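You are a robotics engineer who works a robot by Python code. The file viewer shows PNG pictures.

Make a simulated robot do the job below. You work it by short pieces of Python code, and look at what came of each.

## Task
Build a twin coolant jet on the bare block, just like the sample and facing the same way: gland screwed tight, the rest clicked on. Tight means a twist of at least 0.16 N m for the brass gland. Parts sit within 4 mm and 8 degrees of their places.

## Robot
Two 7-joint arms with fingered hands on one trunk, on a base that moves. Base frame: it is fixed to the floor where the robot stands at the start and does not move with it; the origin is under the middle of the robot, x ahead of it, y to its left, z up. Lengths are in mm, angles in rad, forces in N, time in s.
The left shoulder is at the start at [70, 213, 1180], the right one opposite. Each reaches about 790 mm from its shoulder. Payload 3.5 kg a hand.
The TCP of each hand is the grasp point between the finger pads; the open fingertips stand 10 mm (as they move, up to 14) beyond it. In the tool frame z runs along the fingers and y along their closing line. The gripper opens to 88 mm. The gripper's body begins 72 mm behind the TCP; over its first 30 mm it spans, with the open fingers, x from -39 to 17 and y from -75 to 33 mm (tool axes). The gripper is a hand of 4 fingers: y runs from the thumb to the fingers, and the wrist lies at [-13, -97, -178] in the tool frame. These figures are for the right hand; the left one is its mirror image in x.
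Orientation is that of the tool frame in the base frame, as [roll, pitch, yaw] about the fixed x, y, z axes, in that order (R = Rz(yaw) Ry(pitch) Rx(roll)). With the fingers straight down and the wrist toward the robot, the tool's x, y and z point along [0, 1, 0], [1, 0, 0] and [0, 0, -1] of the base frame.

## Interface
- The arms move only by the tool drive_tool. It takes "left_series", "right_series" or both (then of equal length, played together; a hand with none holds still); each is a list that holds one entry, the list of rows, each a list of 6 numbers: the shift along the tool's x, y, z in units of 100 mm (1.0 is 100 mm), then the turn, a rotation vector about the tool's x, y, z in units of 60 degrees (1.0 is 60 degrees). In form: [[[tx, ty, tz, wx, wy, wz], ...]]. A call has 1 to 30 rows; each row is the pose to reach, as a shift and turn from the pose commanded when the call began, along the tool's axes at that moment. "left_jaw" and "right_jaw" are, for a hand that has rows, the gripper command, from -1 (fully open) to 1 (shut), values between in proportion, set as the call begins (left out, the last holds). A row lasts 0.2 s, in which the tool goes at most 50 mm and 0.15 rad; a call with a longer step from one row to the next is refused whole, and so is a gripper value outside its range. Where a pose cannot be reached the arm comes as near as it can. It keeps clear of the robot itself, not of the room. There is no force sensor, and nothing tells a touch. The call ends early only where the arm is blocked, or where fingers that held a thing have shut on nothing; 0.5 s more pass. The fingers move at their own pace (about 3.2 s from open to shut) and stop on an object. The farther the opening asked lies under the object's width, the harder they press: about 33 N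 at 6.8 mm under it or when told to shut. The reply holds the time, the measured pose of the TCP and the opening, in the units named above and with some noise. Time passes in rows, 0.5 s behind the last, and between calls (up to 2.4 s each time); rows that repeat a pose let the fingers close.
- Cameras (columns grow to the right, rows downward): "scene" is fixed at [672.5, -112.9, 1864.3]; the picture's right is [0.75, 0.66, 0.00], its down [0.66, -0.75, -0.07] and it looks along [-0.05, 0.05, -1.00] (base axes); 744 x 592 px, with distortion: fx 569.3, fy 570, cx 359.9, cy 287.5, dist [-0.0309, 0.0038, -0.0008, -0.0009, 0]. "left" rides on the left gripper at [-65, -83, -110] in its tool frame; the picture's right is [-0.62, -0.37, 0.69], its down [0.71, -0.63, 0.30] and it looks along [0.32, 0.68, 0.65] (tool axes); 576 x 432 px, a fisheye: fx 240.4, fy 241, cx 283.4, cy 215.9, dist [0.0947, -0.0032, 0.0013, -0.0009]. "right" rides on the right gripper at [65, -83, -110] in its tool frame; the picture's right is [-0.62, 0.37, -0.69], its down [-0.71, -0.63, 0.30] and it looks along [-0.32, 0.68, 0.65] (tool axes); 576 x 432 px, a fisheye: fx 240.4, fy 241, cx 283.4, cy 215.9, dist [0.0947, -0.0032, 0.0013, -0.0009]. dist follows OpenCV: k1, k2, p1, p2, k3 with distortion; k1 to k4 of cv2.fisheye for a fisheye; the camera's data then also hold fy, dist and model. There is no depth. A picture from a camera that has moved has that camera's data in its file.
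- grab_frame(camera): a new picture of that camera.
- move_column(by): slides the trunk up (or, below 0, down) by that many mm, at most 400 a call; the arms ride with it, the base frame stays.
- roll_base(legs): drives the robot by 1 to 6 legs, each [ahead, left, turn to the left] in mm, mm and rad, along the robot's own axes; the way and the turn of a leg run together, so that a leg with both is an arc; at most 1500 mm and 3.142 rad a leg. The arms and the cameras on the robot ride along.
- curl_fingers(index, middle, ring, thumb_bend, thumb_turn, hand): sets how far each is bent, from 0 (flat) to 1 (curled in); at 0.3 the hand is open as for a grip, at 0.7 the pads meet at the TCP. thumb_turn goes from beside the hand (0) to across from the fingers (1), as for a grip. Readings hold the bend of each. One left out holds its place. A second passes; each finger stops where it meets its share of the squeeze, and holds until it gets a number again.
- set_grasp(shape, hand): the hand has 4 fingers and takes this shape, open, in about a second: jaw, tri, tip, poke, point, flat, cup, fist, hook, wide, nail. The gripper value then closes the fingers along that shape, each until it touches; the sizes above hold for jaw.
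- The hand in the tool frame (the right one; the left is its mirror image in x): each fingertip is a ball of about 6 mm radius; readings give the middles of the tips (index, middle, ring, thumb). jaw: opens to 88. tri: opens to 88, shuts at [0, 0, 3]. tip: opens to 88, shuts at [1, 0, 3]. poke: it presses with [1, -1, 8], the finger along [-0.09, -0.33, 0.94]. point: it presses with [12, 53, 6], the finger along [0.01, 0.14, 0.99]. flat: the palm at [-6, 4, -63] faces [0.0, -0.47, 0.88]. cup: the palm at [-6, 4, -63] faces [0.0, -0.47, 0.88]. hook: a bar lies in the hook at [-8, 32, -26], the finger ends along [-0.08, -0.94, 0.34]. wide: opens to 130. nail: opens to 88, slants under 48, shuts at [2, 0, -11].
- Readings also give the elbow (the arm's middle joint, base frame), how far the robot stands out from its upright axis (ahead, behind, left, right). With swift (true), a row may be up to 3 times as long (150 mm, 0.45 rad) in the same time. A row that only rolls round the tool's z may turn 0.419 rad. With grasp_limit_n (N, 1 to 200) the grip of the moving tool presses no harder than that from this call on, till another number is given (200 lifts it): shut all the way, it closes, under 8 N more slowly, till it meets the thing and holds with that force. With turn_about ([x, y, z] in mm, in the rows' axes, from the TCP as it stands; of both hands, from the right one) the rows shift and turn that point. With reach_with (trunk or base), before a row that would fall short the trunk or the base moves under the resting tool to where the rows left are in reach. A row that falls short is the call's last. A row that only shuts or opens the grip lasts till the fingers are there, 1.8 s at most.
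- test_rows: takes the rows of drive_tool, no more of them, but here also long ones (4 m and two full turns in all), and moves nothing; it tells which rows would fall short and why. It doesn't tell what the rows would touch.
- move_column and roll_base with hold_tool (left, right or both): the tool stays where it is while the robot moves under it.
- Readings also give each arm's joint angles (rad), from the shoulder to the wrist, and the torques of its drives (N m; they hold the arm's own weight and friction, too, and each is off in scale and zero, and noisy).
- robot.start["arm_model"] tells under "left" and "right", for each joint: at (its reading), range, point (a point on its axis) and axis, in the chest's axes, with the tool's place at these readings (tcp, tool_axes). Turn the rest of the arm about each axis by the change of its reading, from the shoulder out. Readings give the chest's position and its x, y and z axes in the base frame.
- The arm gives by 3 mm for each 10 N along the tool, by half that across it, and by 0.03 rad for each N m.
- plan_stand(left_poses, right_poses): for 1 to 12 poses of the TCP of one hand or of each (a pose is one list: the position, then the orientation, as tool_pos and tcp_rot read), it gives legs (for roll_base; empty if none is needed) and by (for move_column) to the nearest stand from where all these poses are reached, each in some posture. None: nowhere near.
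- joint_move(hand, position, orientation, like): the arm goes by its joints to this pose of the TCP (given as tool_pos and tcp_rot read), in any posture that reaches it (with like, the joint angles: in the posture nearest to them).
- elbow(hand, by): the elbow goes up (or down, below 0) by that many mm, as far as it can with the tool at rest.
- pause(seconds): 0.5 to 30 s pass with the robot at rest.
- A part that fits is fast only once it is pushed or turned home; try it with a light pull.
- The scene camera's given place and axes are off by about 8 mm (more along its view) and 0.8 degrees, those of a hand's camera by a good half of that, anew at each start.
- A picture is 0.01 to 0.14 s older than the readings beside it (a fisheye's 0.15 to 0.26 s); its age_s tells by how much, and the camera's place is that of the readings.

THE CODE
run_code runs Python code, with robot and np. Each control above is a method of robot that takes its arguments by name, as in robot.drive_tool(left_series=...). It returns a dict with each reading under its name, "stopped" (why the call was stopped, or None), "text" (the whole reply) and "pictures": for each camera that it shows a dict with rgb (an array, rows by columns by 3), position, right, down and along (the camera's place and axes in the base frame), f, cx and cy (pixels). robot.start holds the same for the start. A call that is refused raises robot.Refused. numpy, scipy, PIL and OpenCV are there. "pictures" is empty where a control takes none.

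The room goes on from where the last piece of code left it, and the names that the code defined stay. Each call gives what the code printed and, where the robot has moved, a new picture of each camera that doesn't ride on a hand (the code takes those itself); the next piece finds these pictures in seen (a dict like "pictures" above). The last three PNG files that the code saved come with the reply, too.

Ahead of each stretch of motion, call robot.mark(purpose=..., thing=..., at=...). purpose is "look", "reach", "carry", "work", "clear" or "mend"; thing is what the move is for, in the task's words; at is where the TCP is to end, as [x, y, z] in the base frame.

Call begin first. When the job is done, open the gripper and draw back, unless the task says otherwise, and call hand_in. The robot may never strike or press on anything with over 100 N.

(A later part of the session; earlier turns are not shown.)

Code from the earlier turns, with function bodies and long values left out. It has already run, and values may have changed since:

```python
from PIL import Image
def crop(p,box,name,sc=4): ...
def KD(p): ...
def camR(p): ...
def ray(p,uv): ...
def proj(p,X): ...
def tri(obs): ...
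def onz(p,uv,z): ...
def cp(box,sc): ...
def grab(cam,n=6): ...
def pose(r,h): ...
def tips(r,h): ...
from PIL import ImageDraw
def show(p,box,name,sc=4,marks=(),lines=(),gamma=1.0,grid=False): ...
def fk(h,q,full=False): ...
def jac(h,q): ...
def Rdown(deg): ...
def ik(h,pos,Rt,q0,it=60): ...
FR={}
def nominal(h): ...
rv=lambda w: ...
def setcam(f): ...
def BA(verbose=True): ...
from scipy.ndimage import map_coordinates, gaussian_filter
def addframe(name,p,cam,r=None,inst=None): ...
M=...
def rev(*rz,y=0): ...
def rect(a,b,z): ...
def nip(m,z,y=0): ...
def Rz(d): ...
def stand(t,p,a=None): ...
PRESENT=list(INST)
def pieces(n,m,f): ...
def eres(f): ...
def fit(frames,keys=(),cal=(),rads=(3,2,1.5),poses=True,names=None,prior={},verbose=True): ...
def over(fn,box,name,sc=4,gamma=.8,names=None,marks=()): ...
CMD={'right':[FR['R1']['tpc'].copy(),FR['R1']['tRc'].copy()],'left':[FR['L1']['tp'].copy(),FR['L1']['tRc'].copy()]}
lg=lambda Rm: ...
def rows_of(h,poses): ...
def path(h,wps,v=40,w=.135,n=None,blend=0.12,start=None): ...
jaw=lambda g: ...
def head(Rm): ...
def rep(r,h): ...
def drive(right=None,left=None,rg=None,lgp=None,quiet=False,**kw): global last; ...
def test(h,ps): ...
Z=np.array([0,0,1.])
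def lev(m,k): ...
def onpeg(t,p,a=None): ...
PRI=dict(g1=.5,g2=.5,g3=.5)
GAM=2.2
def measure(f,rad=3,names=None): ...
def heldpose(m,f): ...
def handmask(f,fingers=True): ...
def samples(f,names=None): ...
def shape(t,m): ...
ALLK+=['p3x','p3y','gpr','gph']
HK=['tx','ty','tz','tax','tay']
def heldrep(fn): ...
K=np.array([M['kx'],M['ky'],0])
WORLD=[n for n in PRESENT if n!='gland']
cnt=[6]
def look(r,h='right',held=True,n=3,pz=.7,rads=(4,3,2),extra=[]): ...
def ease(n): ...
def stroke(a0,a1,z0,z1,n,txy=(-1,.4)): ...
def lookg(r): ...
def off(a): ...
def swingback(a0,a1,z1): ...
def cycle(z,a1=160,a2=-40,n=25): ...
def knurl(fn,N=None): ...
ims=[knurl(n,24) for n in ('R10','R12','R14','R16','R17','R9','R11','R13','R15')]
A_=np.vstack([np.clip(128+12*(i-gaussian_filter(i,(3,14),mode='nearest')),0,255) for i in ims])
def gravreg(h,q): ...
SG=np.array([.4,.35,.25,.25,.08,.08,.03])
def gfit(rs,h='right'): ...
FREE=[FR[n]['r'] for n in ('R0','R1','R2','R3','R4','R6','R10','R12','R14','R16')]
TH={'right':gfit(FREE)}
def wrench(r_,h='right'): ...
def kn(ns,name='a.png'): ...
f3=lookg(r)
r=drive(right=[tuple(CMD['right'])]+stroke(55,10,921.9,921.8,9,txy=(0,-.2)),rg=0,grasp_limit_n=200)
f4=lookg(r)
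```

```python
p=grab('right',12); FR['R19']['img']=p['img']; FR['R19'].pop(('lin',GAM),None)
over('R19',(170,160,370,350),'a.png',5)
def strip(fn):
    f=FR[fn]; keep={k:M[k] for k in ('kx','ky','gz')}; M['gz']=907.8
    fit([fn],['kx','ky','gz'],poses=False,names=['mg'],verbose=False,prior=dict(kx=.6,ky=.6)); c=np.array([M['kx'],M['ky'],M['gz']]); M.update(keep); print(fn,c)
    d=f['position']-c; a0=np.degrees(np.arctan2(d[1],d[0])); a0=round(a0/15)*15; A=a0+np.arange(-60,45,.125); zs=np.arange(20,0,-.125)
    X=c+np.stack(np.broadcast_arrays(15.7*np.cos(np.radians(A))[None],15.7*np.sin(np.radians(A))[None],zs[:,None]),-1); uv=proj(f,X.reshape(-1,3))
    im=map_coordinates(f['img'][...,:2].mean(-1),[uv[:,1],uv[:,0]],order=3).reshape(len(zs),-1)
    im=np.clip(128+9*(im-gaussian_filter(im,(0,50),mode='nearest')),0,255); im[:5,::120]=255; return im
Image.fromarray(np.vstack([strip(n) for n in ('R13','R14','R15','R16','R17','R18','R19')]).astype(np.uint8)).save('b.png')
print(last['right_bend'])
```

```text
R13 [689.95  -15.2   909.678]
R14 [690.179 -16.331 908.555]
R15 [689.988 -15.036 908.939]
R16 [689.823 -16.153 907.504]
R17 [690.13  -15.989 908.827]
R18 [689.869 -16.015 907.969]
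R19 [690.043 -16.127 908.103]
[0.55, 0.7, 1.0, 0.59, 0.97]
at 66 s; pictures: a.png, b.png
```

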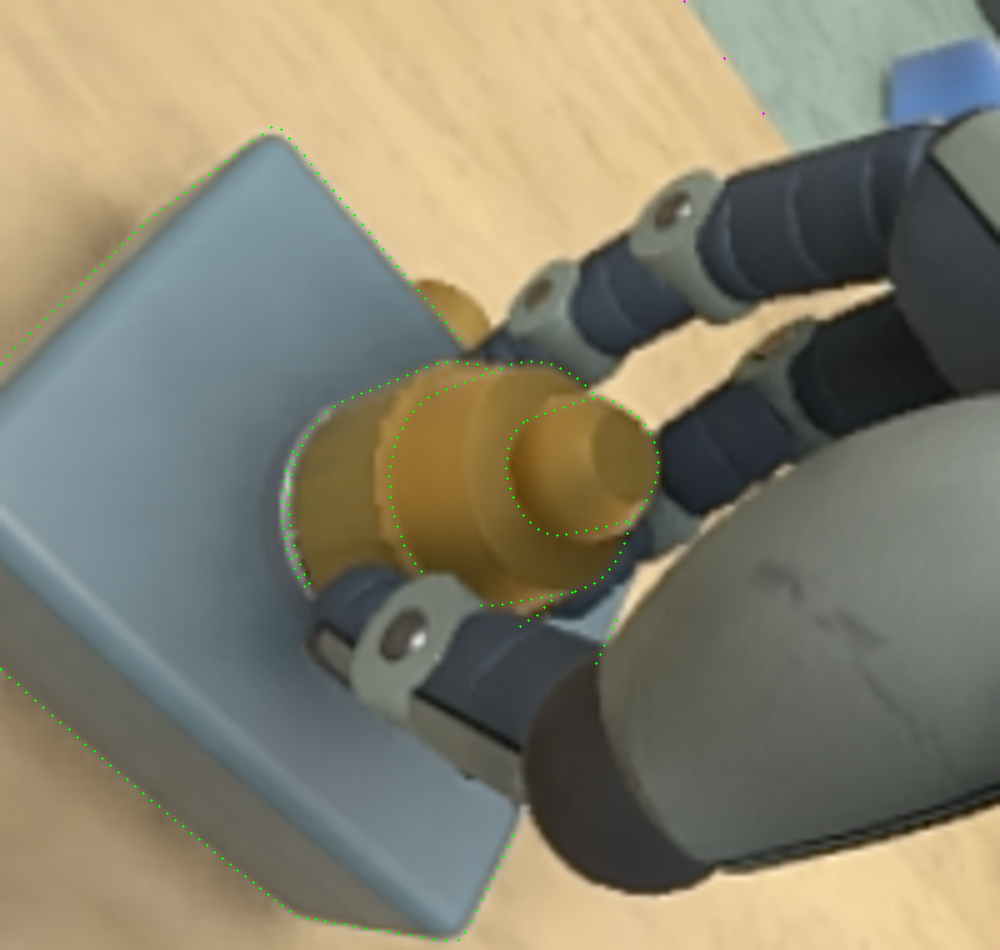

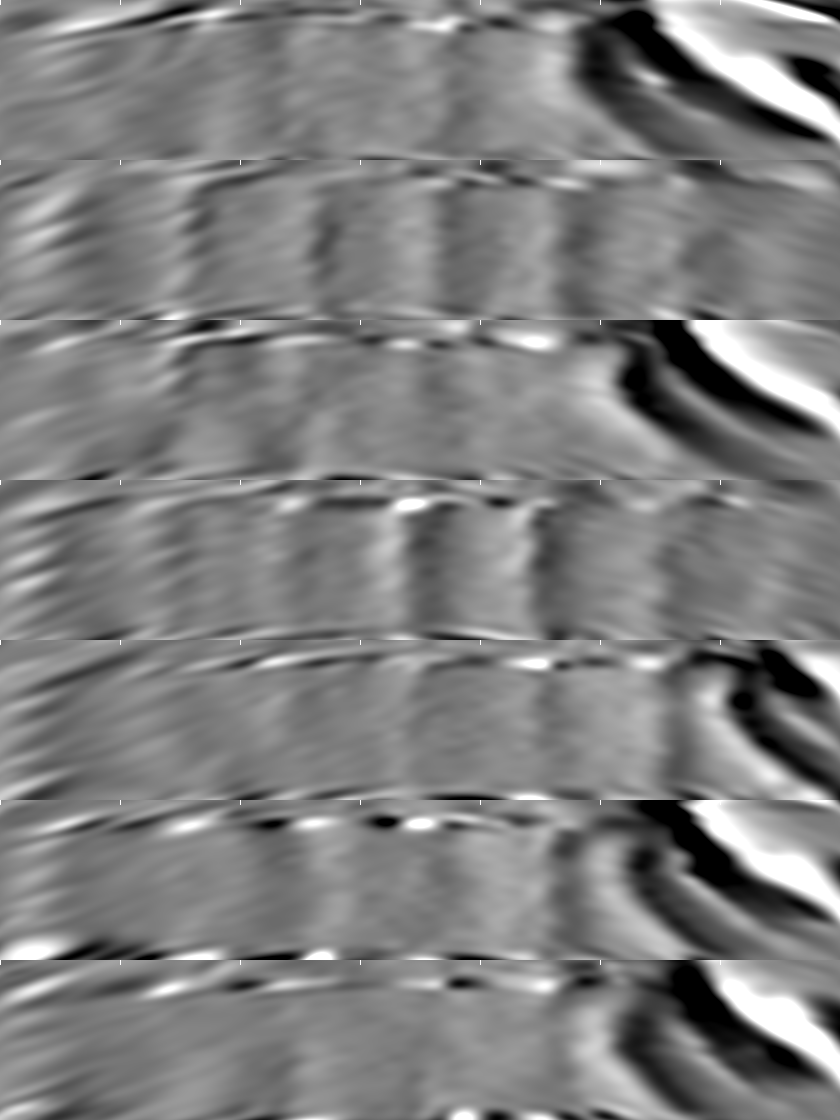

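```python
def zstrip(fn):
    f=FR[fn]; c=np.array([M['kx'],M['ky'],0]); d=f['position']-c; a0=np.degrees(np.arctan2(d[1],d[0])); A=a0+np.arange(-35,5,.4); zs=np.arange(932,897,-.05)
    X=c+np.stack(np.broadcast_arrays(15.7*np.cos(np.radians(A))[None],15.7*np.sin(np.radians(A))[None],zs[:,None]),-1); uv=proj(f,X.reshape(-1,3))
    im=np.stack([map_coordinates(f['img'][...,k],[uv[:,1],uv[:,0]],order=3).reshape(len(zs),-1) for k in range(3)],-1)
    pr=im.mean(1); b=pr[:,2]; w=(zs>903)&(zs<910); zr=zs[w][b[w].argmax()]
    y=np.gradient(gaussian_filter(pr[:,0]-pr[:,2],6)); w=(zs>905)&(zs<915); zg=zs[w][y[w].argmin()]
    y=np.gradient(gaussian_filter(pr[:,1]+pr[:,2],6)); w=(zs>898)&(zs<904); zw=zs[w][y[w].argmax()]
    print(fn,'washer foot %.2f rim %.2f gland base %.2f  gap %.2f %.2f'%(zw,zr,zg,zg-zr,zg-zw)); return np.clip(im*1.5,0,255)
Image.fromarray(np.hstack([zstrip(n) for n in ['R7']+['R%d'%i for i in range(9,20)]]).astype(np.uint8)).save('a.png')
f=FR['R18']; uv=proj(f,[M['sx'],M['sy'],912]).astype(int); print(uv)
f6=FR['R6']; uv6=proj(f6,[M['sx'],M['sy'],912]).astype(int)
Image.fromarray(np.hstack([over('R18',(uv[0]-25,uv[1]-25,uv[0]+25,uv[1]+25),None,11),over('R6',(uv6[0]-25,uv6[1]-25,uv6[0]+25,uv6[1]+25),None,11)])).save('b.png')
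```

```text
R7 washer foot 899.75 rim 905.90 gland base 911.40  gap 5.50 11.65
R9 washer foot 899.80 rim 906.20 gland base 910.35  gap 4.15 10.55
R10 washer foot 899.85 rim 905.50 gland base 910.00  gap 4.50 10.15
R11 washer foot 900.10 rim 906.15 gland base 909.55  gap 3.40 9.45
R12 washer foot 899.25 rim 905.70 gland base 909.00  gap 3.30 9.75
R13 washer foot 898.85 rim 906.10 gland base 908.85  gap 2.75 10.00
R14 washer foot 899.40 rim 905.50 gland base 908.15  gap 2.65 8.75
R15 washer foot 898.70 rim 905.95 gland base 907.85  gap 1.90 9.15
R16 washer foot 899.25 rim 905.50 gland base 907.40  gap 1.90 8.15
R17 washer foot 901.05 rim 907.10 gland base 908.90  gap 1.80 7.85
R18 washer foot 899.60 rim 906.15 gland base 907.65  gap 1.50 8.05
R19 washer foot 900.95 rim 906.80 gland base 908.40  gap 1.60 7.45
[299 105]
at 66 s; pictures: a.png, b.png
```

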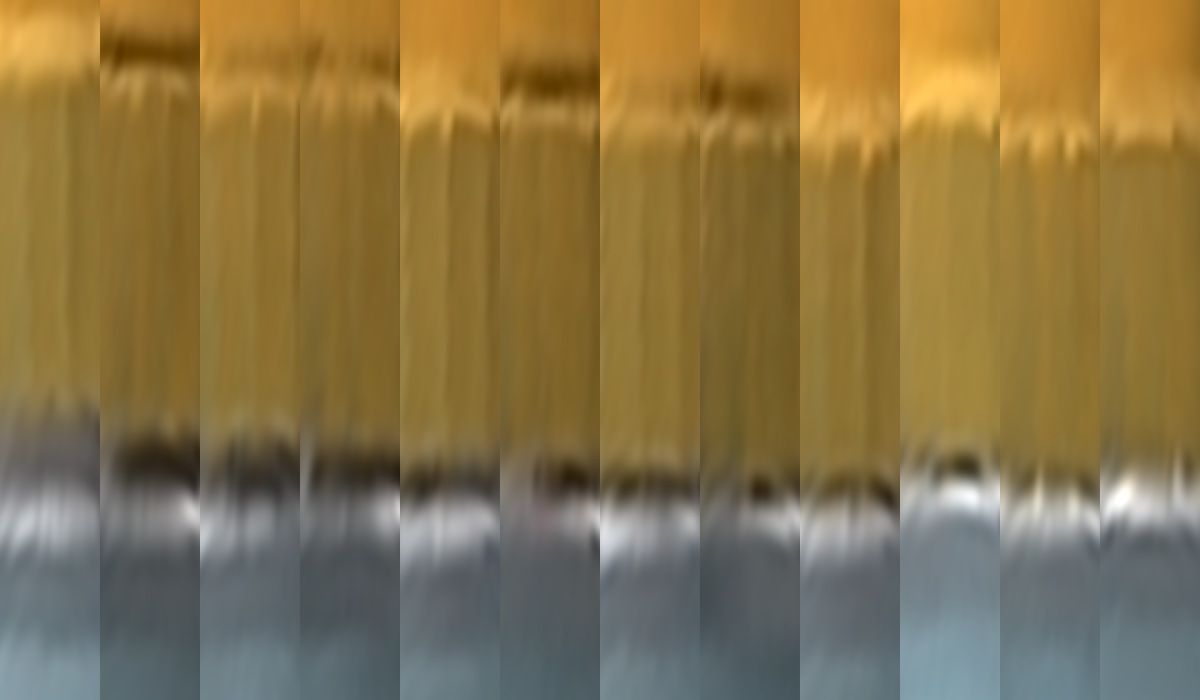

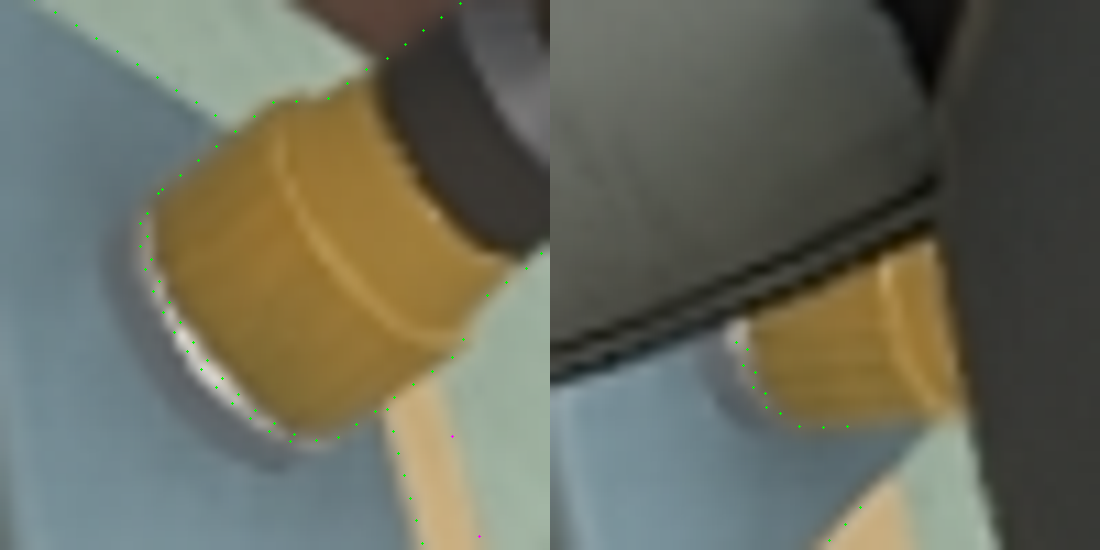

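```python
r=drive(right=swingback(10,160,921),rg=42,grasp_limit_n=20); f1=lookg(r); print(*wrench(r)); zstrip(f1)
ps=stroke(160,122.5,921,920.9,6,txy=(-.3,-.2))
r=drive(right=[tuple(CMD['right'])]*2+ps+[ps[-1]],rg=0); f2=lookg(r); print(*wrench(r)); zstrip(f2)
Image.fromarray(np.vstack([strip(n) for n in ('R16','R19',f1,f2)]).astype(np.uint8)).save('b.png')
Image.fromarray(np.hstack([show(FR[n],(205,230,315,320),None,5,gamma=.8) for n in (f1,f2)])).save('a.png')
```

```text
right t 69.1 stop None pos [690.4 -17.8 924.2] err [-0.2 -1.6  1.4] rerr [ 5. -4.  1.] head 160.0 gap 42.6
  tips [[6.6, 27.4, 3.3], [-7.3, 27.1, 2.7], [-20.9, -5.9, -45.7], [-0.1, -28.5, 2.7]] 
  q [1.831, -0.117, 0.374, 0.892, -0.459, -1.47, -2.049] tau [16.23, 1.39, 1.96, -3.56, -0.4, -0.16, 0.15] chest [197.6, 0.6, 1179.8]
R20 281 mad 0.21 [-0.4  1.5 -1.6] [  3.8   6.6 -24.8]

gz 907.2 tcp [689.767 -17.096 921.707] cmd [690.567 -16.191 922.8  ] rerr [  8.3   3.2 -23.6]
[-0.29   0.037 -0.379  0.005  0.029 -0.048] [0.766 0.55  0.649 0.126 0.145 0.079]
R20 washer foot 899.25 rim 905.85 gland base 907.20  gap 1.35 7.95
right t 72.3 stop None pos [688.6 -17.8 923.3] err [-0.7 -1.7  1.1] rerr [ 1. -4.  0.] head 122.5 gap 22.7
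  tips [[6.5, 15.5, 3.1], [-8.2, 18.1, 3.1], [-20.3, -3.6, -54.7], [-1.0, -19.0, 1.7]] 
  q [1.979, 0.073, 0.461, 1.29, -0.257, -0.976, -1.758] tau [15.13, 0.28, 3.12, -2.32, -0.62, 0.06, 0.04] chest [197.1, 0.3, 1178.8]
R21 211 mad 0.25 [ 0.   0.7 -0.6] [-2.1  2.1  0.6]

gz 908.1 tcp [688.465 -17.216 922.05 ] cmd [689.347 -16.079 922.215] rerr [-0.1 -1.9  2.3]
[-0.37   1.433 -2.535 -0.059 -0.022  0.061] [0.718 0.564 0.663 0.124 0.141 0.08 ]
R21 washer foot 900.80 rim 906.85 gland base 908.40  gap 1.55 7.60
R16 [689.823 -16.153 907.504]
R19 [690.043 -16.127 908.103]
R20 [690.046 -16.012 907.184]
R21 [690.688 -15.756 907.899]
at 72 s; pictures: scene, b.png, a.png
```

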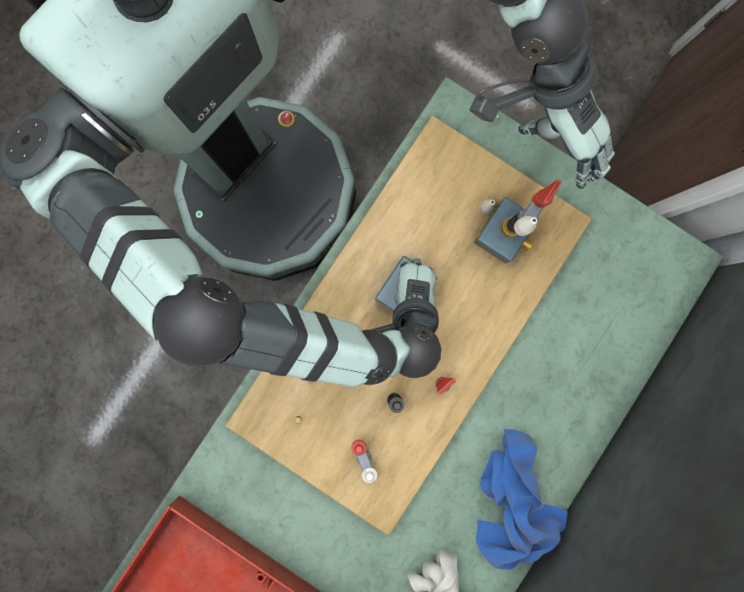

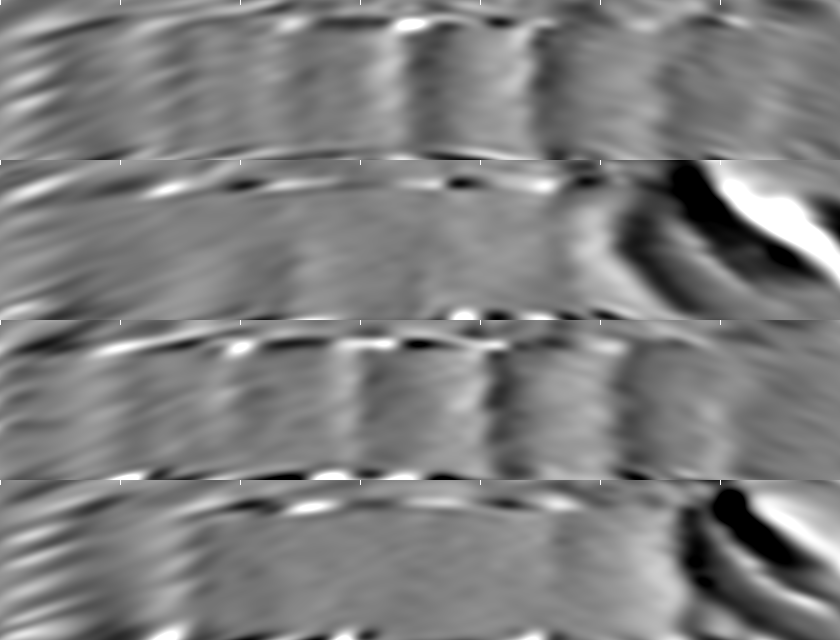

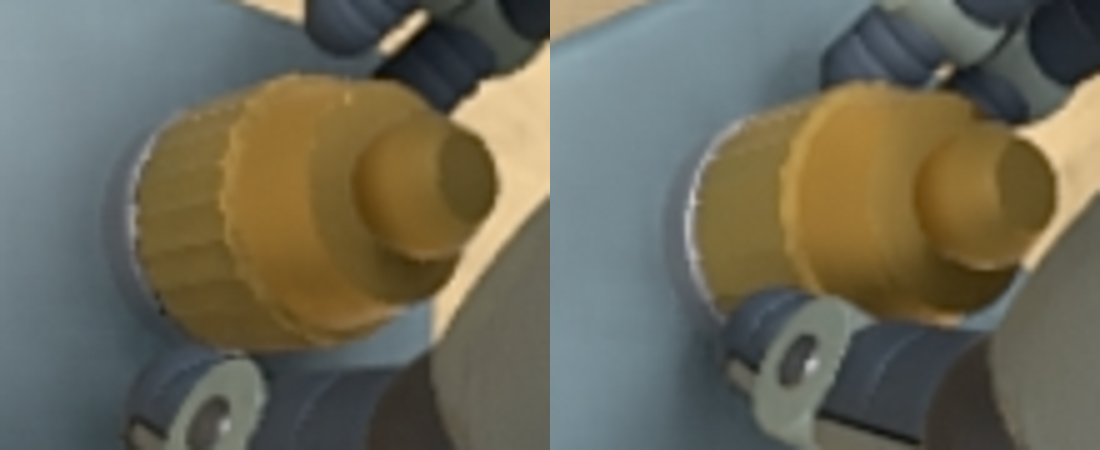

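```python
def seg(a1,z=920.9,n=None):
    global r
    a0=head(CMD['right'][1]); n=n or int(abs(a0-a1)/8+1.9)
    r=drive(right=stroke(a0,a1,z,z,n,txy=(-.3,-.2))); f=lookg(r); print(*wrench(r)); zstrip(f); return f
f3=seg(55)
Image.fromarray(np.vstack([strip(n) for n in (f1,f2,f3)]).astype(np.uint8)).save('b.png')
```

```text
right t 74.6 stop None pos [688.5 -15.6 923.3] err [-1.2 -0.   2. ] rerr [ 1. -2.  7.] head 55.4 gap 23.1
  tips [[7.5, 17.6, 2.7], [-8.2, 18.1, 3.1], [-20.3, -3.6, -54.7], [0.2, -18.1, 2.1]] 
  q [2.147, 0.232, 0.579, 1.85, 0.093, 0.021, -0.955] tau [13.48, 0.9, 3.05, -2.33, -0.27, 0.46, 0.11] chest [196.2, 0.6, 1179.7]
R22 611 mad 0.24 [-1.5  0.8 -1.1] [ 0.4 -0.8 27.7]

gz 907.5 tcp [687.986 -15.303 921.758] cmd [689.68  -15.555 921.344] rerr [ 1.6 -3.2 34.6]
[ 1.121 -0.591 -1.873 -0.035  0.005 -0.084] [0.803 0.737 1.028 0.127 0.123 0.08 ]
R22 washer foot 900.05 rim 906.10 gland base 907.55  gap 1.45 7.50
R20 [690.046 -16.012 907.184]
R21 [690.688 -15.756 907.899]
R22 [690.229 -15.954 907.417]
at 75 s; pictures: scene, b.png
```

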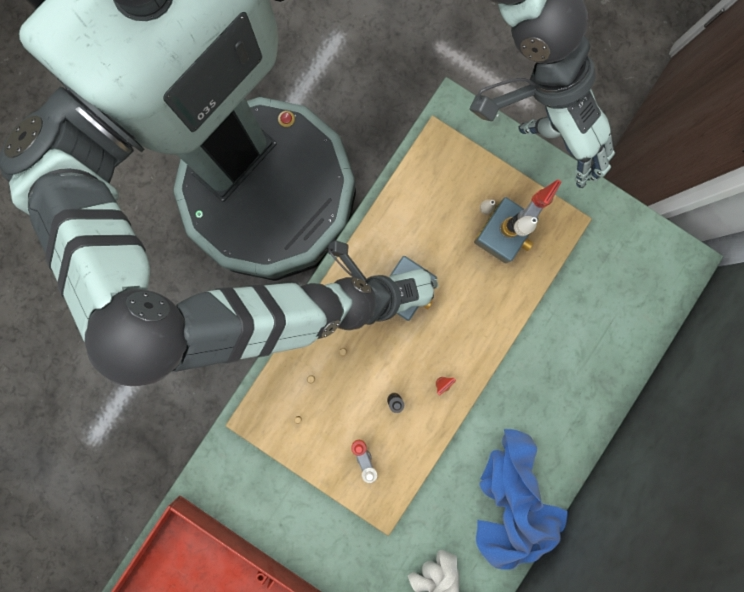

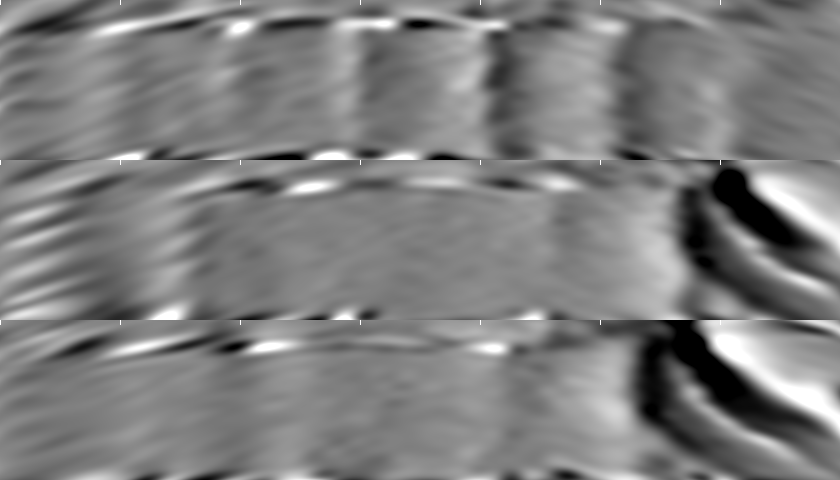

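```python
f4=seg(-42.5,z=920.6)
Image.fromarray(np.vstack([strip(n) for n in (f2,f3,f4)]).astype(np.uint8)).save('b.png')
Image.fromarray(np.hstack([show(FR[n],(205,230,315,320),None,5,gamma=.8) for n in ('R15',f4)])).save('a.png')
```

```text
right t 77.9 stop None pos [690.4 -14.8 922.6] err [0.2 0.2 2. ] rerr [-1. -7.  7.] head -42.1 gap 21.7
  tips [[7.4, 17.5, 3.1], [-7.0, 18.3, 3.1], [-20.3, -3.6, -54.7], [-5.6, -16.5, 1.1]] 
  q [2.073, -0.316, 0.841, 1.559, 1.244, -0.115, 0.909] tau [11.24, 4.19, 2.65, -1.76, 0.62, -0.55, 0.18] chest [197.1, 2.1, 1179.8]
R23 368 mad 0.15 [ 0.1  1.3 -0.3] [-4.8 -2.1  1. ]

gz 907.7 tcp [690.54  -13.764 921.493] cmd [690.217 -15.005 920.6  ] rerr [-5.4 -9.1  8. ]
[-2.637 -0.373 -1.543  0.016  0.172 -0.299] [0.754 0.579 0.863 0.137 0.117 0.086]
R23 washer foot 899.55 rim 906.35 gland base 907.50  gap 1.15 7.95
R21 [690.688 -15.756 907.899]
R22 [690.229 -15.954 907.417]
R23 [690.205 -15.971 907.5  ]
at 78 s; pictures: scene, b.png, a.png
```

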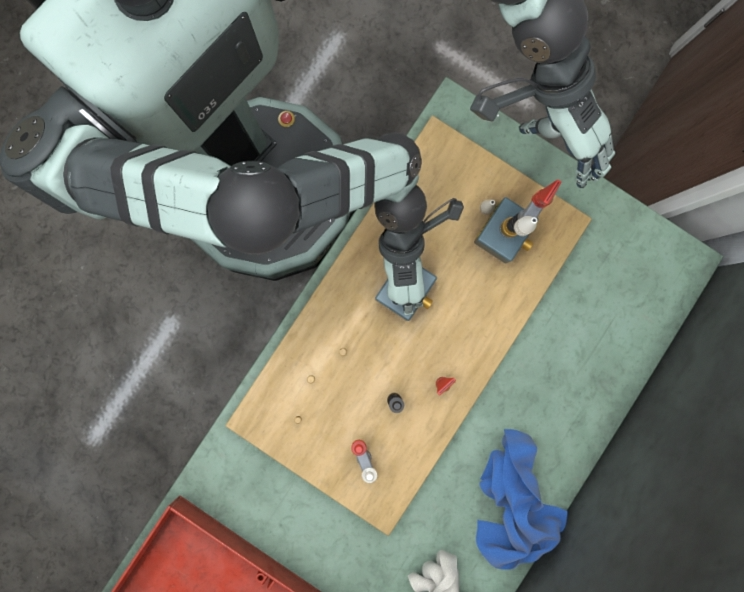

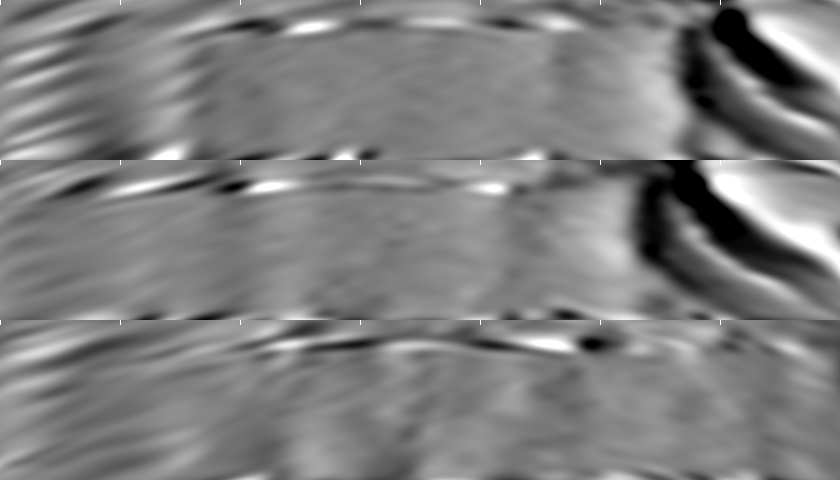

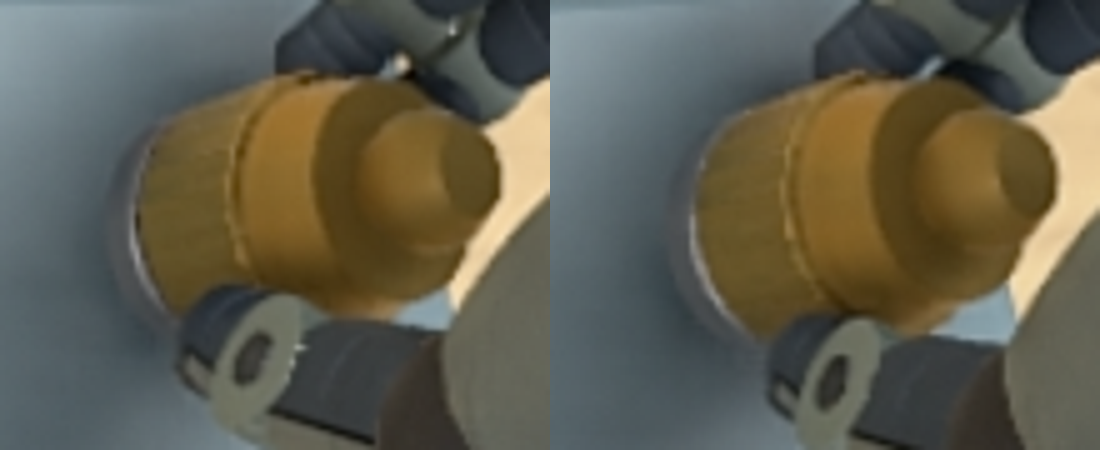

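```python
FR['R23']['img']=grab('right',10)['img']; FR['R23'].pop(('lin',GAM),None)
ps=stroke(-42.5,-55,920.6,920.6,5,txy=(-.3,-.2))
tr=robot.test_rows(right_series=[rows_of('right',ps)]); print(tr['text'])
if 'short' not in tr['text']:
    r=drive(right=ps); f5=lookg(r); print(*wrench(r)); FR[f5]['img']=grab('right',10)['img']; FR[f5].pop(('lin',GAM),None)
    Image.fromarray(np.vstack([strip(n) for n in (f4,f5)]).astype(np.uint8)).save('b.png')
    Image.fromarray(np.hstack([show(FR[n],(205,230,315,320),None,5,gamma=.8) for n in (f4,f5)])).save('a.png')
```

```text
every row is in reach
right fingertips at the last pose, as now bent (base frame): [[706.0, -25.0, 918.0], [695.0, -35.0, 918.0], [671.0, -25.0, 976.0], [675.0, -5.0, 920.0]]
right t 79.4 stop None pos [689.4 -17.7 923. ] err [-0.8 -2.6  2.4] rerr [-4. -7. 16.] head -54.1 gap 22.3
  tips [[8.0, 18.9, 2.4], [-9.1, 16.1, 2.3], [-20.3, -3.6, -54.7], [-4.2, -17.7, 1.5]] 
  q [2.028, -0.377, 0.827, 1.412, 1.337, -0.248, 0.993] tau [12.68, 4.37, 2.96, -2.94, -0.03, 0.51, 0.6] chest [195.8, 1.5, 1179.5]
R24 338 mad 0.23 [-0.9  1.8 -0.8] [-2.8  5.2  0.8]

gz 907.3 tcp [688.63  -16.286 921.16 ] cmd [690.228 -15.083 920.6  ] rerr [-8.6 -1.7 17.4]
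[ 1.958  2.842 -2.471  0.082 -0.075 -0.454] [0.722 0.59  0.829 0.138 0.116 0.086]
R23 [690.223 -16.048 907.435]
R24 [690.074 -15.434 907.655]
at 79 s; pictures: scene, b.png, a.png
```

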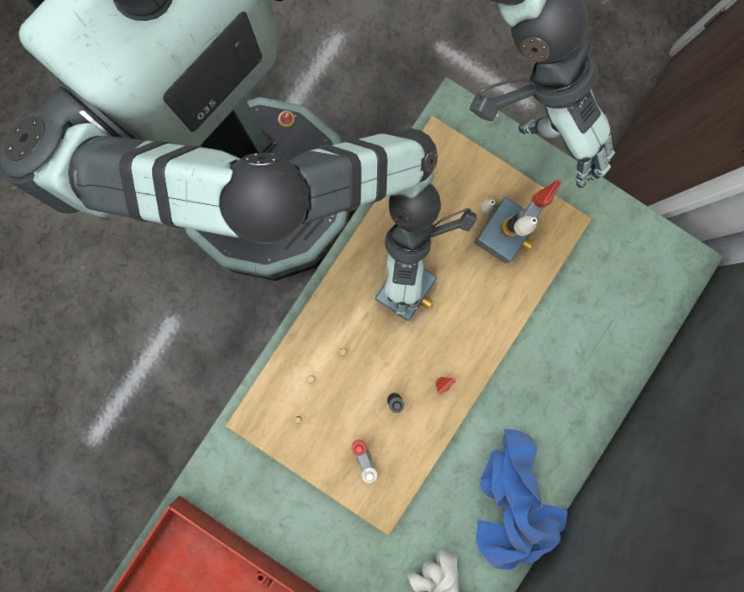

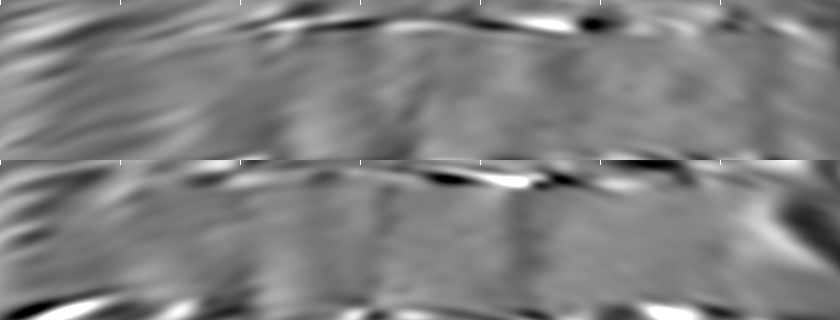

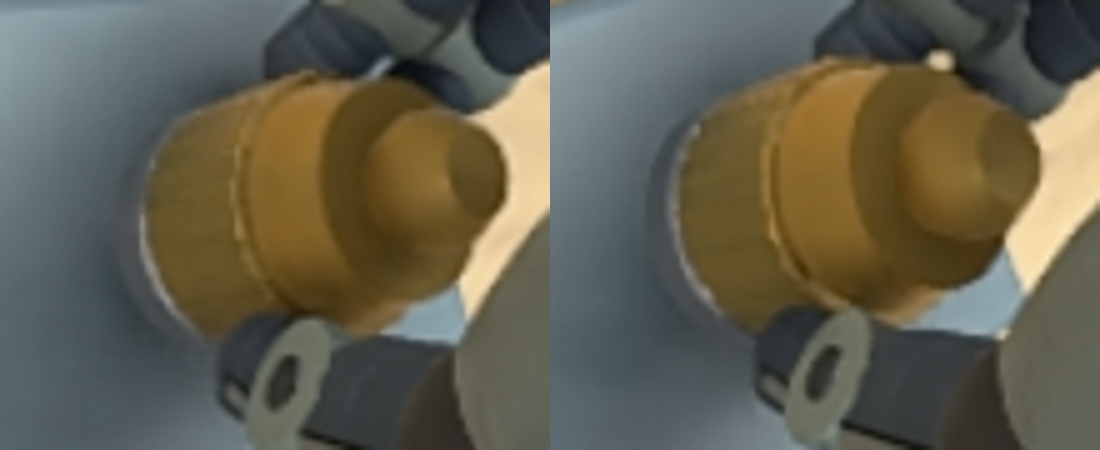

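```python
def side(fn,c,z0,z1,w=45,sc=5,gamma=.6):
    f=FR[fn]; c=np.array([c[0],c[1],0.]); d=f['position']-c; d[2]=0; d/=np.linalg.norm(d); e=np.cross(Z,d)
    us=np.arange(-w,w,1/sc); zs=np.arange(z1,z0,-1/sc); X=c+us[None,:,None]*e+zs[:,None,None]*Z; uv=proj(f,X.reshape(-1,3))
    im=np.stack([map_coordinates(f['img'][...,k],[uv[:,1],uv[:,0]],order=3).reshape(len(zs),-1) for k in range(3)],-1)
    im=Image.fromarray((255*(np.clip(im,0,255)/255)**gamma).astype(np.uint8)); dr=ImageDraw.Draw(im)
    for z in range(int(np.ceil(z0/10))*10,int(z1),10): y=(z1-z)*sc; dr.line([0,y,15,y],fill=(255,255,0)); dr.text((17,y-5),str(z),fill=(255,255,0)); dr.line([w*sc-2,y,w*sc+2,y],fill=(255,0,255))
    return im
SP=(M['sx'],M['sy'])
print(FR['R22']['position'],FR['R17']['position'])
Image.fromarray(np.hstack([side('R22',SP,890,1095),side('R17',SP,890,1095,30),side('R19',(M['hx'],M['hy']),800,1005,30)])).save('a.png')
over('R19',(0,0,576,432),'b.png',1.7)
```

```text
[ 596.942  -41.747 1028.854] [ 631.508  -91.112 1030.168]
at 79 s; pictures: a.png, b.png
```

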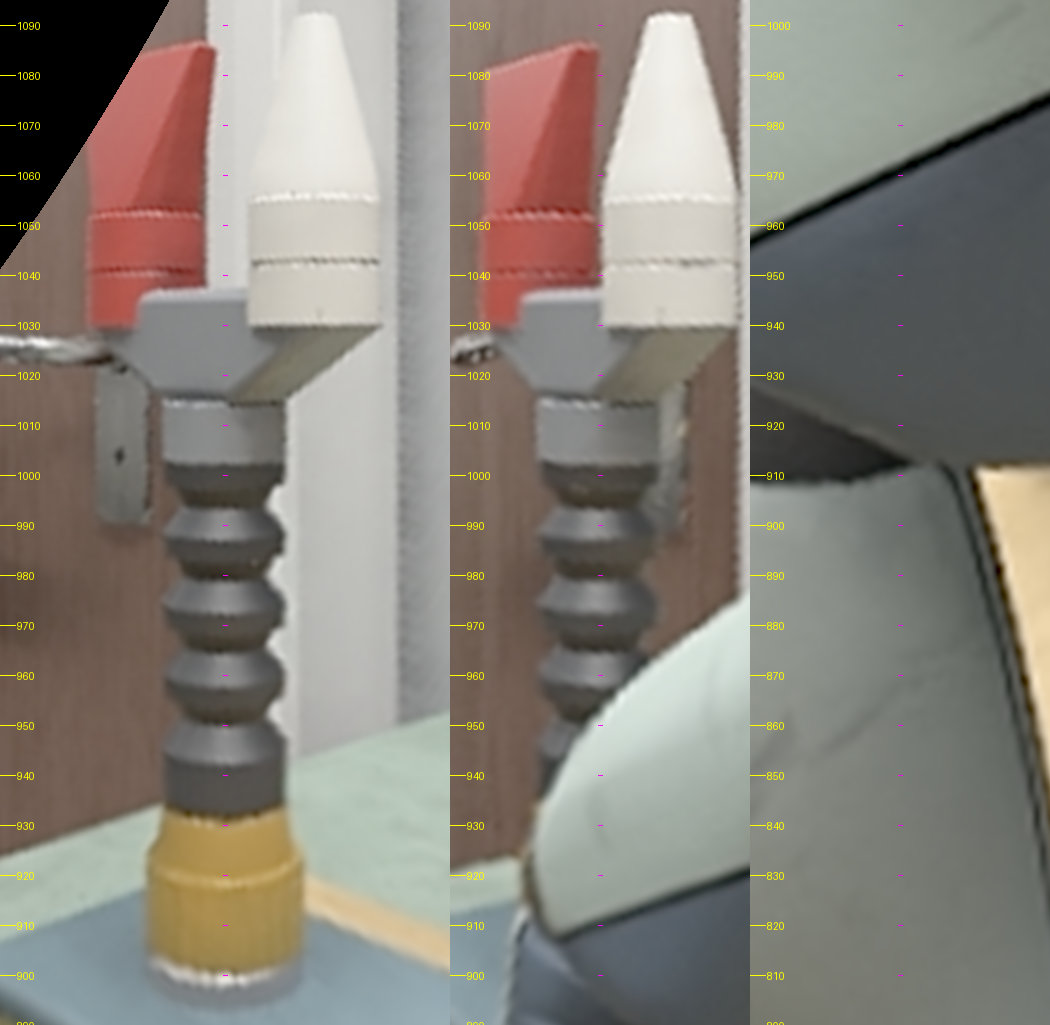

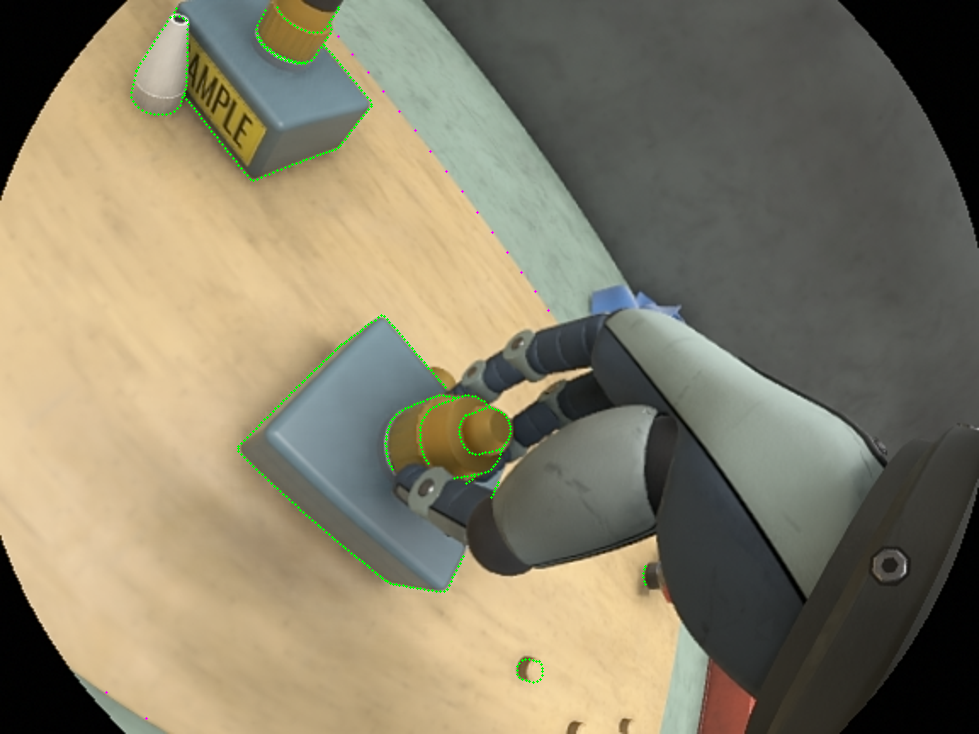

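```python
H=np.array([M['hx'],M['hy'],0])
robot.mark(purpose='clear',thing='brass gland',at=[690,-16,965])
p0=CMD['right'][0]
r=drive(right=[(p0,Rdown(-54.3))],rg=46,quiet=True); print(r['right_finger_gap'])
robot.mark(purpose='reach',thing='black hose',at=[804,-171,910])
ps=path('right',[(K+950*Z,Rdown(-48)),(K+980*Z,Rdown(-38)),(H+980*Z,Rdown(12)),(H+958*Z,Rdown(20))],v=28,blend=.1)
r=drive(right=ps,rg=46)
WORLD.append('mg'); M['gz']=907.2
def look(r,h='right',held=True,n=3,pz=.7,rads=(6,4,3,2),near=()):
    cnt[0]+=1; fn=h[0].upper()+str(cnt[0]); f=addframe(fn,grab(h,n),h,r,inst=WORLD+(['held'] if held else [])); f['sr']=.005; f['sp']=1.3; f['near']=tuple(near)
    fit([fn],rads=rads,names=WORLD)
    if held: fit([fn],HK,poses=False,names=['held'],rads=(4,3,2,1.5),prior=dict(tz=pz)); heldrep(fn)
    print('tcp',f['tpc'],'cmd',CMD[h][0],'rerr',(lg(f['tRc']@CMD[h][1].T)*1000).round(1))
    return fn
fn=look(r,held=False,near=['hose']); print(*wrench(r))
over(fn,(0,0,576,432),'a.png',2)
```

```text
26.3
right t 83.3 stop None pos [ 803.9 -172.9  959.6] err [-0.2 -1.6  1.6] rerr [-1. -2. -1.] head 20.0 gap 46.5
  tips [[7.9, 28.6, 3.1], [-8.7, 28.4, 3.0], [-20.7, -5.4, -47.2], [0.3, -29.7, 2.1]] 
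  q [2.201, 0.393, 0.463, 1.6, 0.276, -0.056, -0.656] tau [14.24, -1.41, 3.79, -3.21, -0.53, 0.38, 0.13] chest [197.6, -0.1, 1179.3]
R25 367 mad 0.27 [-1.3  1.1  0.7] [ 2.6 -2.2  1.4]

tcp [ 802.607 -172.411  960.073] cmd [ 804.055 -171.343  958.   ] rerr [ 1.1 -4.8  0.2]
[ 1.02   0.465 -1.215 -0.031  0.076 -0.032] [0.977 0.54  0.893 0.118 0.132 0.08 ]
at 83 s; pictures: scene, a.png
```

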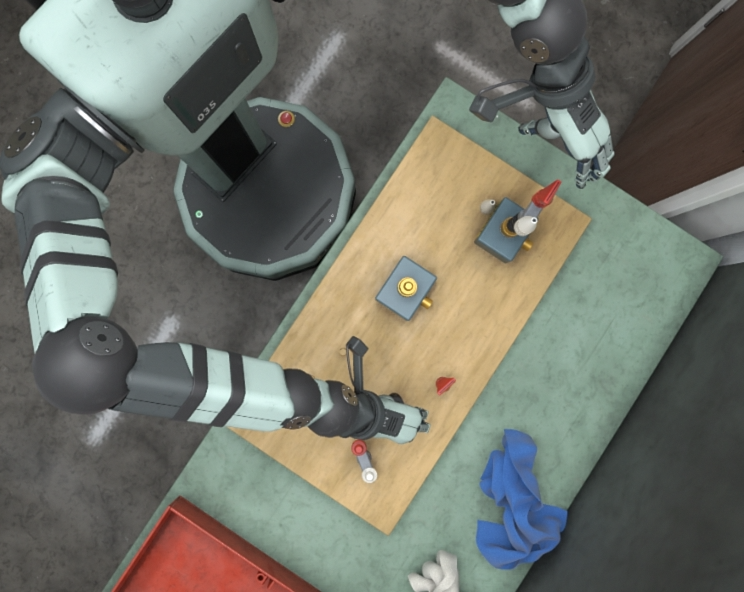

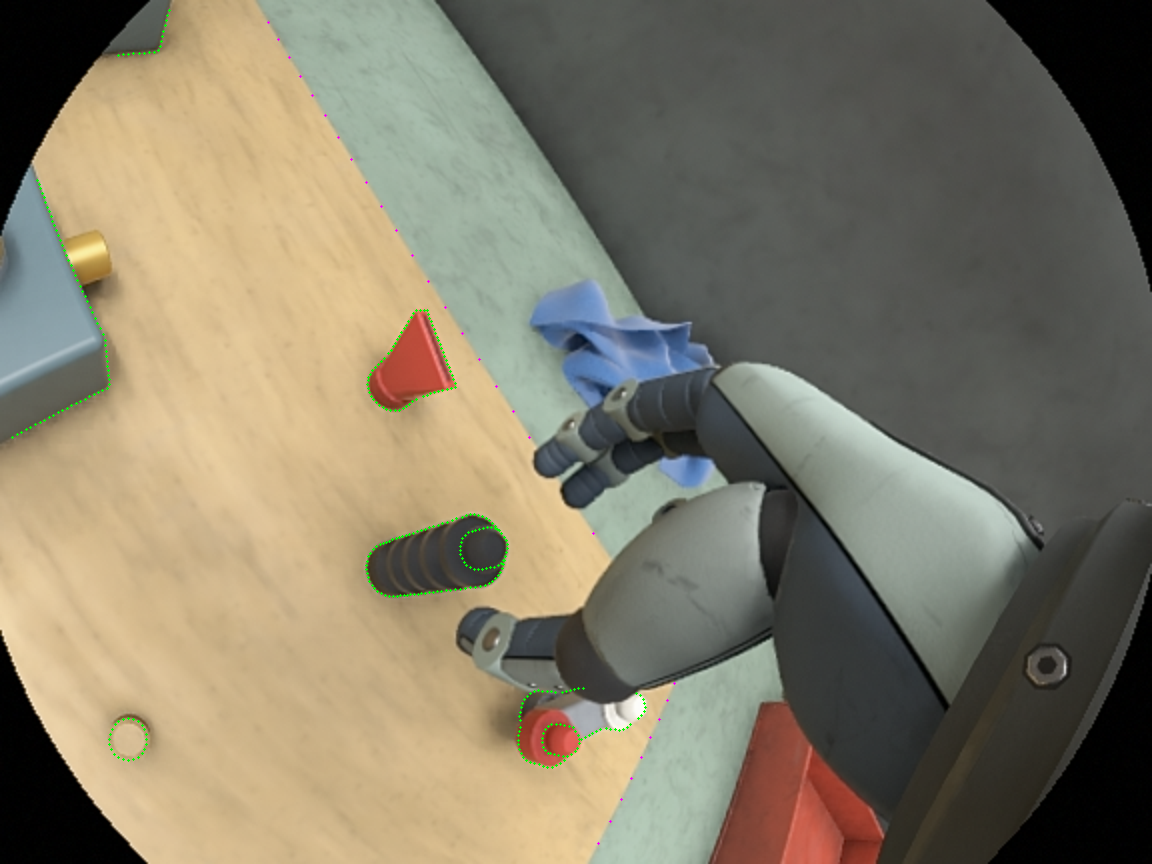

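```python
_shape1=shape
M.update(hw=7.5,yb=33.)
def shape(t,m):
    if t=='hose':
        a,w=m['hr'],m['hw']
        return [rev((a,0),(a,11.5),(w,17))]+[rev((w,z),(a,z+5.5),(a,z+9),(w,z+14.5)) for z in (17,31.5,46)]+[rev((w,60.5),(a,m['hh']-3.5),(a,m['hh'])),nip(m,m['hh'])]
    o=_shape1(t,m)
    if t=='Y': z=m['yh']-m['yc']; o[1]=np.vstack([rect(m['yt'],9,m['ph']),rect(m['yt'],m['yd']+8,z),rect(m['yt'],m['yd']+8,m['yb'])])
    if t=='gland': o[1]=rev((m['gr3'],m['gh1']+.5),(m['gr2'],m['gh2']))
    return o
M.update(gr3=14.5,gr2=12.4,yc=12,yt=9.); ALLK+=['gr3','yb','gz']
FR['R22']['sr']=.03; FR['R17']['sr']=.03; FR['R19']['sr']=.01
for n in ('R17','R19','R22'): FR[n]['masks']=[[(215,230),(320,230),(320,330),(215,330)]]
ALLF=['S0','L0','R0','L3','R2','R3','R4','R6','R17','R19','R22','R23','R24','R25']
fit(ALLF,ALLK,('scene','left','right'),rads=(2.5,2,1.5),prior=PRI,names=PRESENT+['mg'])
H=np.array([M['hx'],M['hy'],0]); K=np.array([M['kx'],M['ky'],0]); e=FR['R25']['tpc']-CMD['right'][0]; print(e); e[2]=0
r=drive(right=[(H-e*.8+z*Z,Rdown(20)) for z in (950,935,921,913,910.3,909.8)],rg=40)
fn=look(r,held=False,near=['hose']); print(*wrench(r))
over(fn,(140,170,380,350),'a.png',4,gamma=.6)
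```

```text
S0 471 mad 0.13 [0. 0. 0.] [0. 0. 0.]
L0 486 mad 0.14 [0.1 0.1 0.2] [-0.  -0.1 -0.3]
R0 328 mad 0.12 [-1.  -0.8  1. ] [-0.2 -0.4 -0.8]
L3 445 mad 0.14 [-0.2  0.1  0.1] [0.1 0.2 0.2]
R2 349 mad 0.12 [ 0.2 -0.8  0.5] [ 0.3  0.4 -0.1]
R3 637 mad 0.14 [ 0.5 -0.4  0.3] [-0.7 -1.2  0.6]
R4 287 mad 0.21 [ 0.4  0.6 -0.4] [0.3 0.6 0.7]
R6 255 mad 0.13 [ 0.4  0.8 -0.4] [-0.8  1.  -1.1]
R17 391 mad 0.13 [-1.   1.3  0.8] [-0.8  1.2 26.4]
R19 335 mad 0.19 [-0.4  0.1 -0.3] [-6.2  2.7  2.7]
R22 589 mad 0.14 [-0.9  0.7 -1.1] [ 0.3 -0.1 28.2]
R23 475 mad 0.20 [ 0.6  0.8 -0.4] [-5.  -2.   0.3]
R24 473 mad 0.22 [-0.4  1.2 -0.8] [-2.4  6.   0.1]
R25 407 mad 0.22 [-0.5  0.4  1. ] [2.2 0.2 1.6]
scene [ 3.288 -0.009 -5.47  -0.006 -0.002  0.008] [1.  1.3 1. ]
left [5.571 3.352 0.22  0.005 0.005 0.002] [0.5 0.6 0.6]
right [-2.856 11.122  2.464 -0.003 -0.001 -0.   ] [0.3 0.3 0.4]
zb 860.8, bx 735.8, by -50.3, ba 8.3, bw 338.3, bl 658.6, kx 690.5, ky -16.2, ka 8.2, kw 69.0, kl 89.0, kh 39.7, sx 753.8, sy 175.2, sa 8.3, wr 15.7, wh 6.0, sr 7.2, sh 16.4, gx 690.6, gy -147.6, gr1 16.0, gh1 16.6, gr2 12.1, gh2 28.4, nr 6.9, nh 10.3, hx 804.4, hy -172.1, hr 12.5, hh 68.6, yx 830.2, yy -279.6, ya 63.6, yd 23.9, yh 38.6, yc 12.1, pr 12.4, ph 12.4, yt 9.2, rx 849.3, ry -95.2, ra -6.8, rw 18.9, rt 3.0, rh 45.3, wx 703.1, wy 189.3, cr 4.1, ch 45.5, sya 8.3, sra 8.5, g0 6.1, g1 -0.5, g2 0.0, g3 0.1, zp 0.0, p3x 681.7, p3y -170.0, gpr 6.0, gph 9.0, gr3 15.8, yb 32.6, gz 907.3
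[-0.627 -1.762  2.381]
right t 84.9 stop None pos [ 806.  -169.7  910.8] err [1.1 0.9 1. ] rerr [-1. -2. -1.] head 20.0 gap 40.0
  tips [[7.6, 26.0, 3.1], [-8.4, 25.5, 3.2], [-20.7, -5.4, -47.2], [-0.3, -27.5, 1.3]] 
  q [2.075, 0.37, 0.45, 1.553, 0.218, 0.016, -0.672] tau [14.88, -1.12, 3.21, -2.79, -0.64, 0.41, 0.14] chest [197.6, -0.1, 1179.3]
R26 481 mad 0.25 [ 1.  -0.2  0.8] [ 0.2 -0.2  1.3]

tcp [ 806.991 -170.039  910.912] cmd [ 804.913 -170.649  909.8  ] rerr [-0.3 -3.2 -0.2]
[ 1.331  0.455 -1.961  0.046  0.027 -0.006] [1.006 0.541 0.979 0.118 0.131 0.08 ]
at 85 s; pictures: scene, a.png
```

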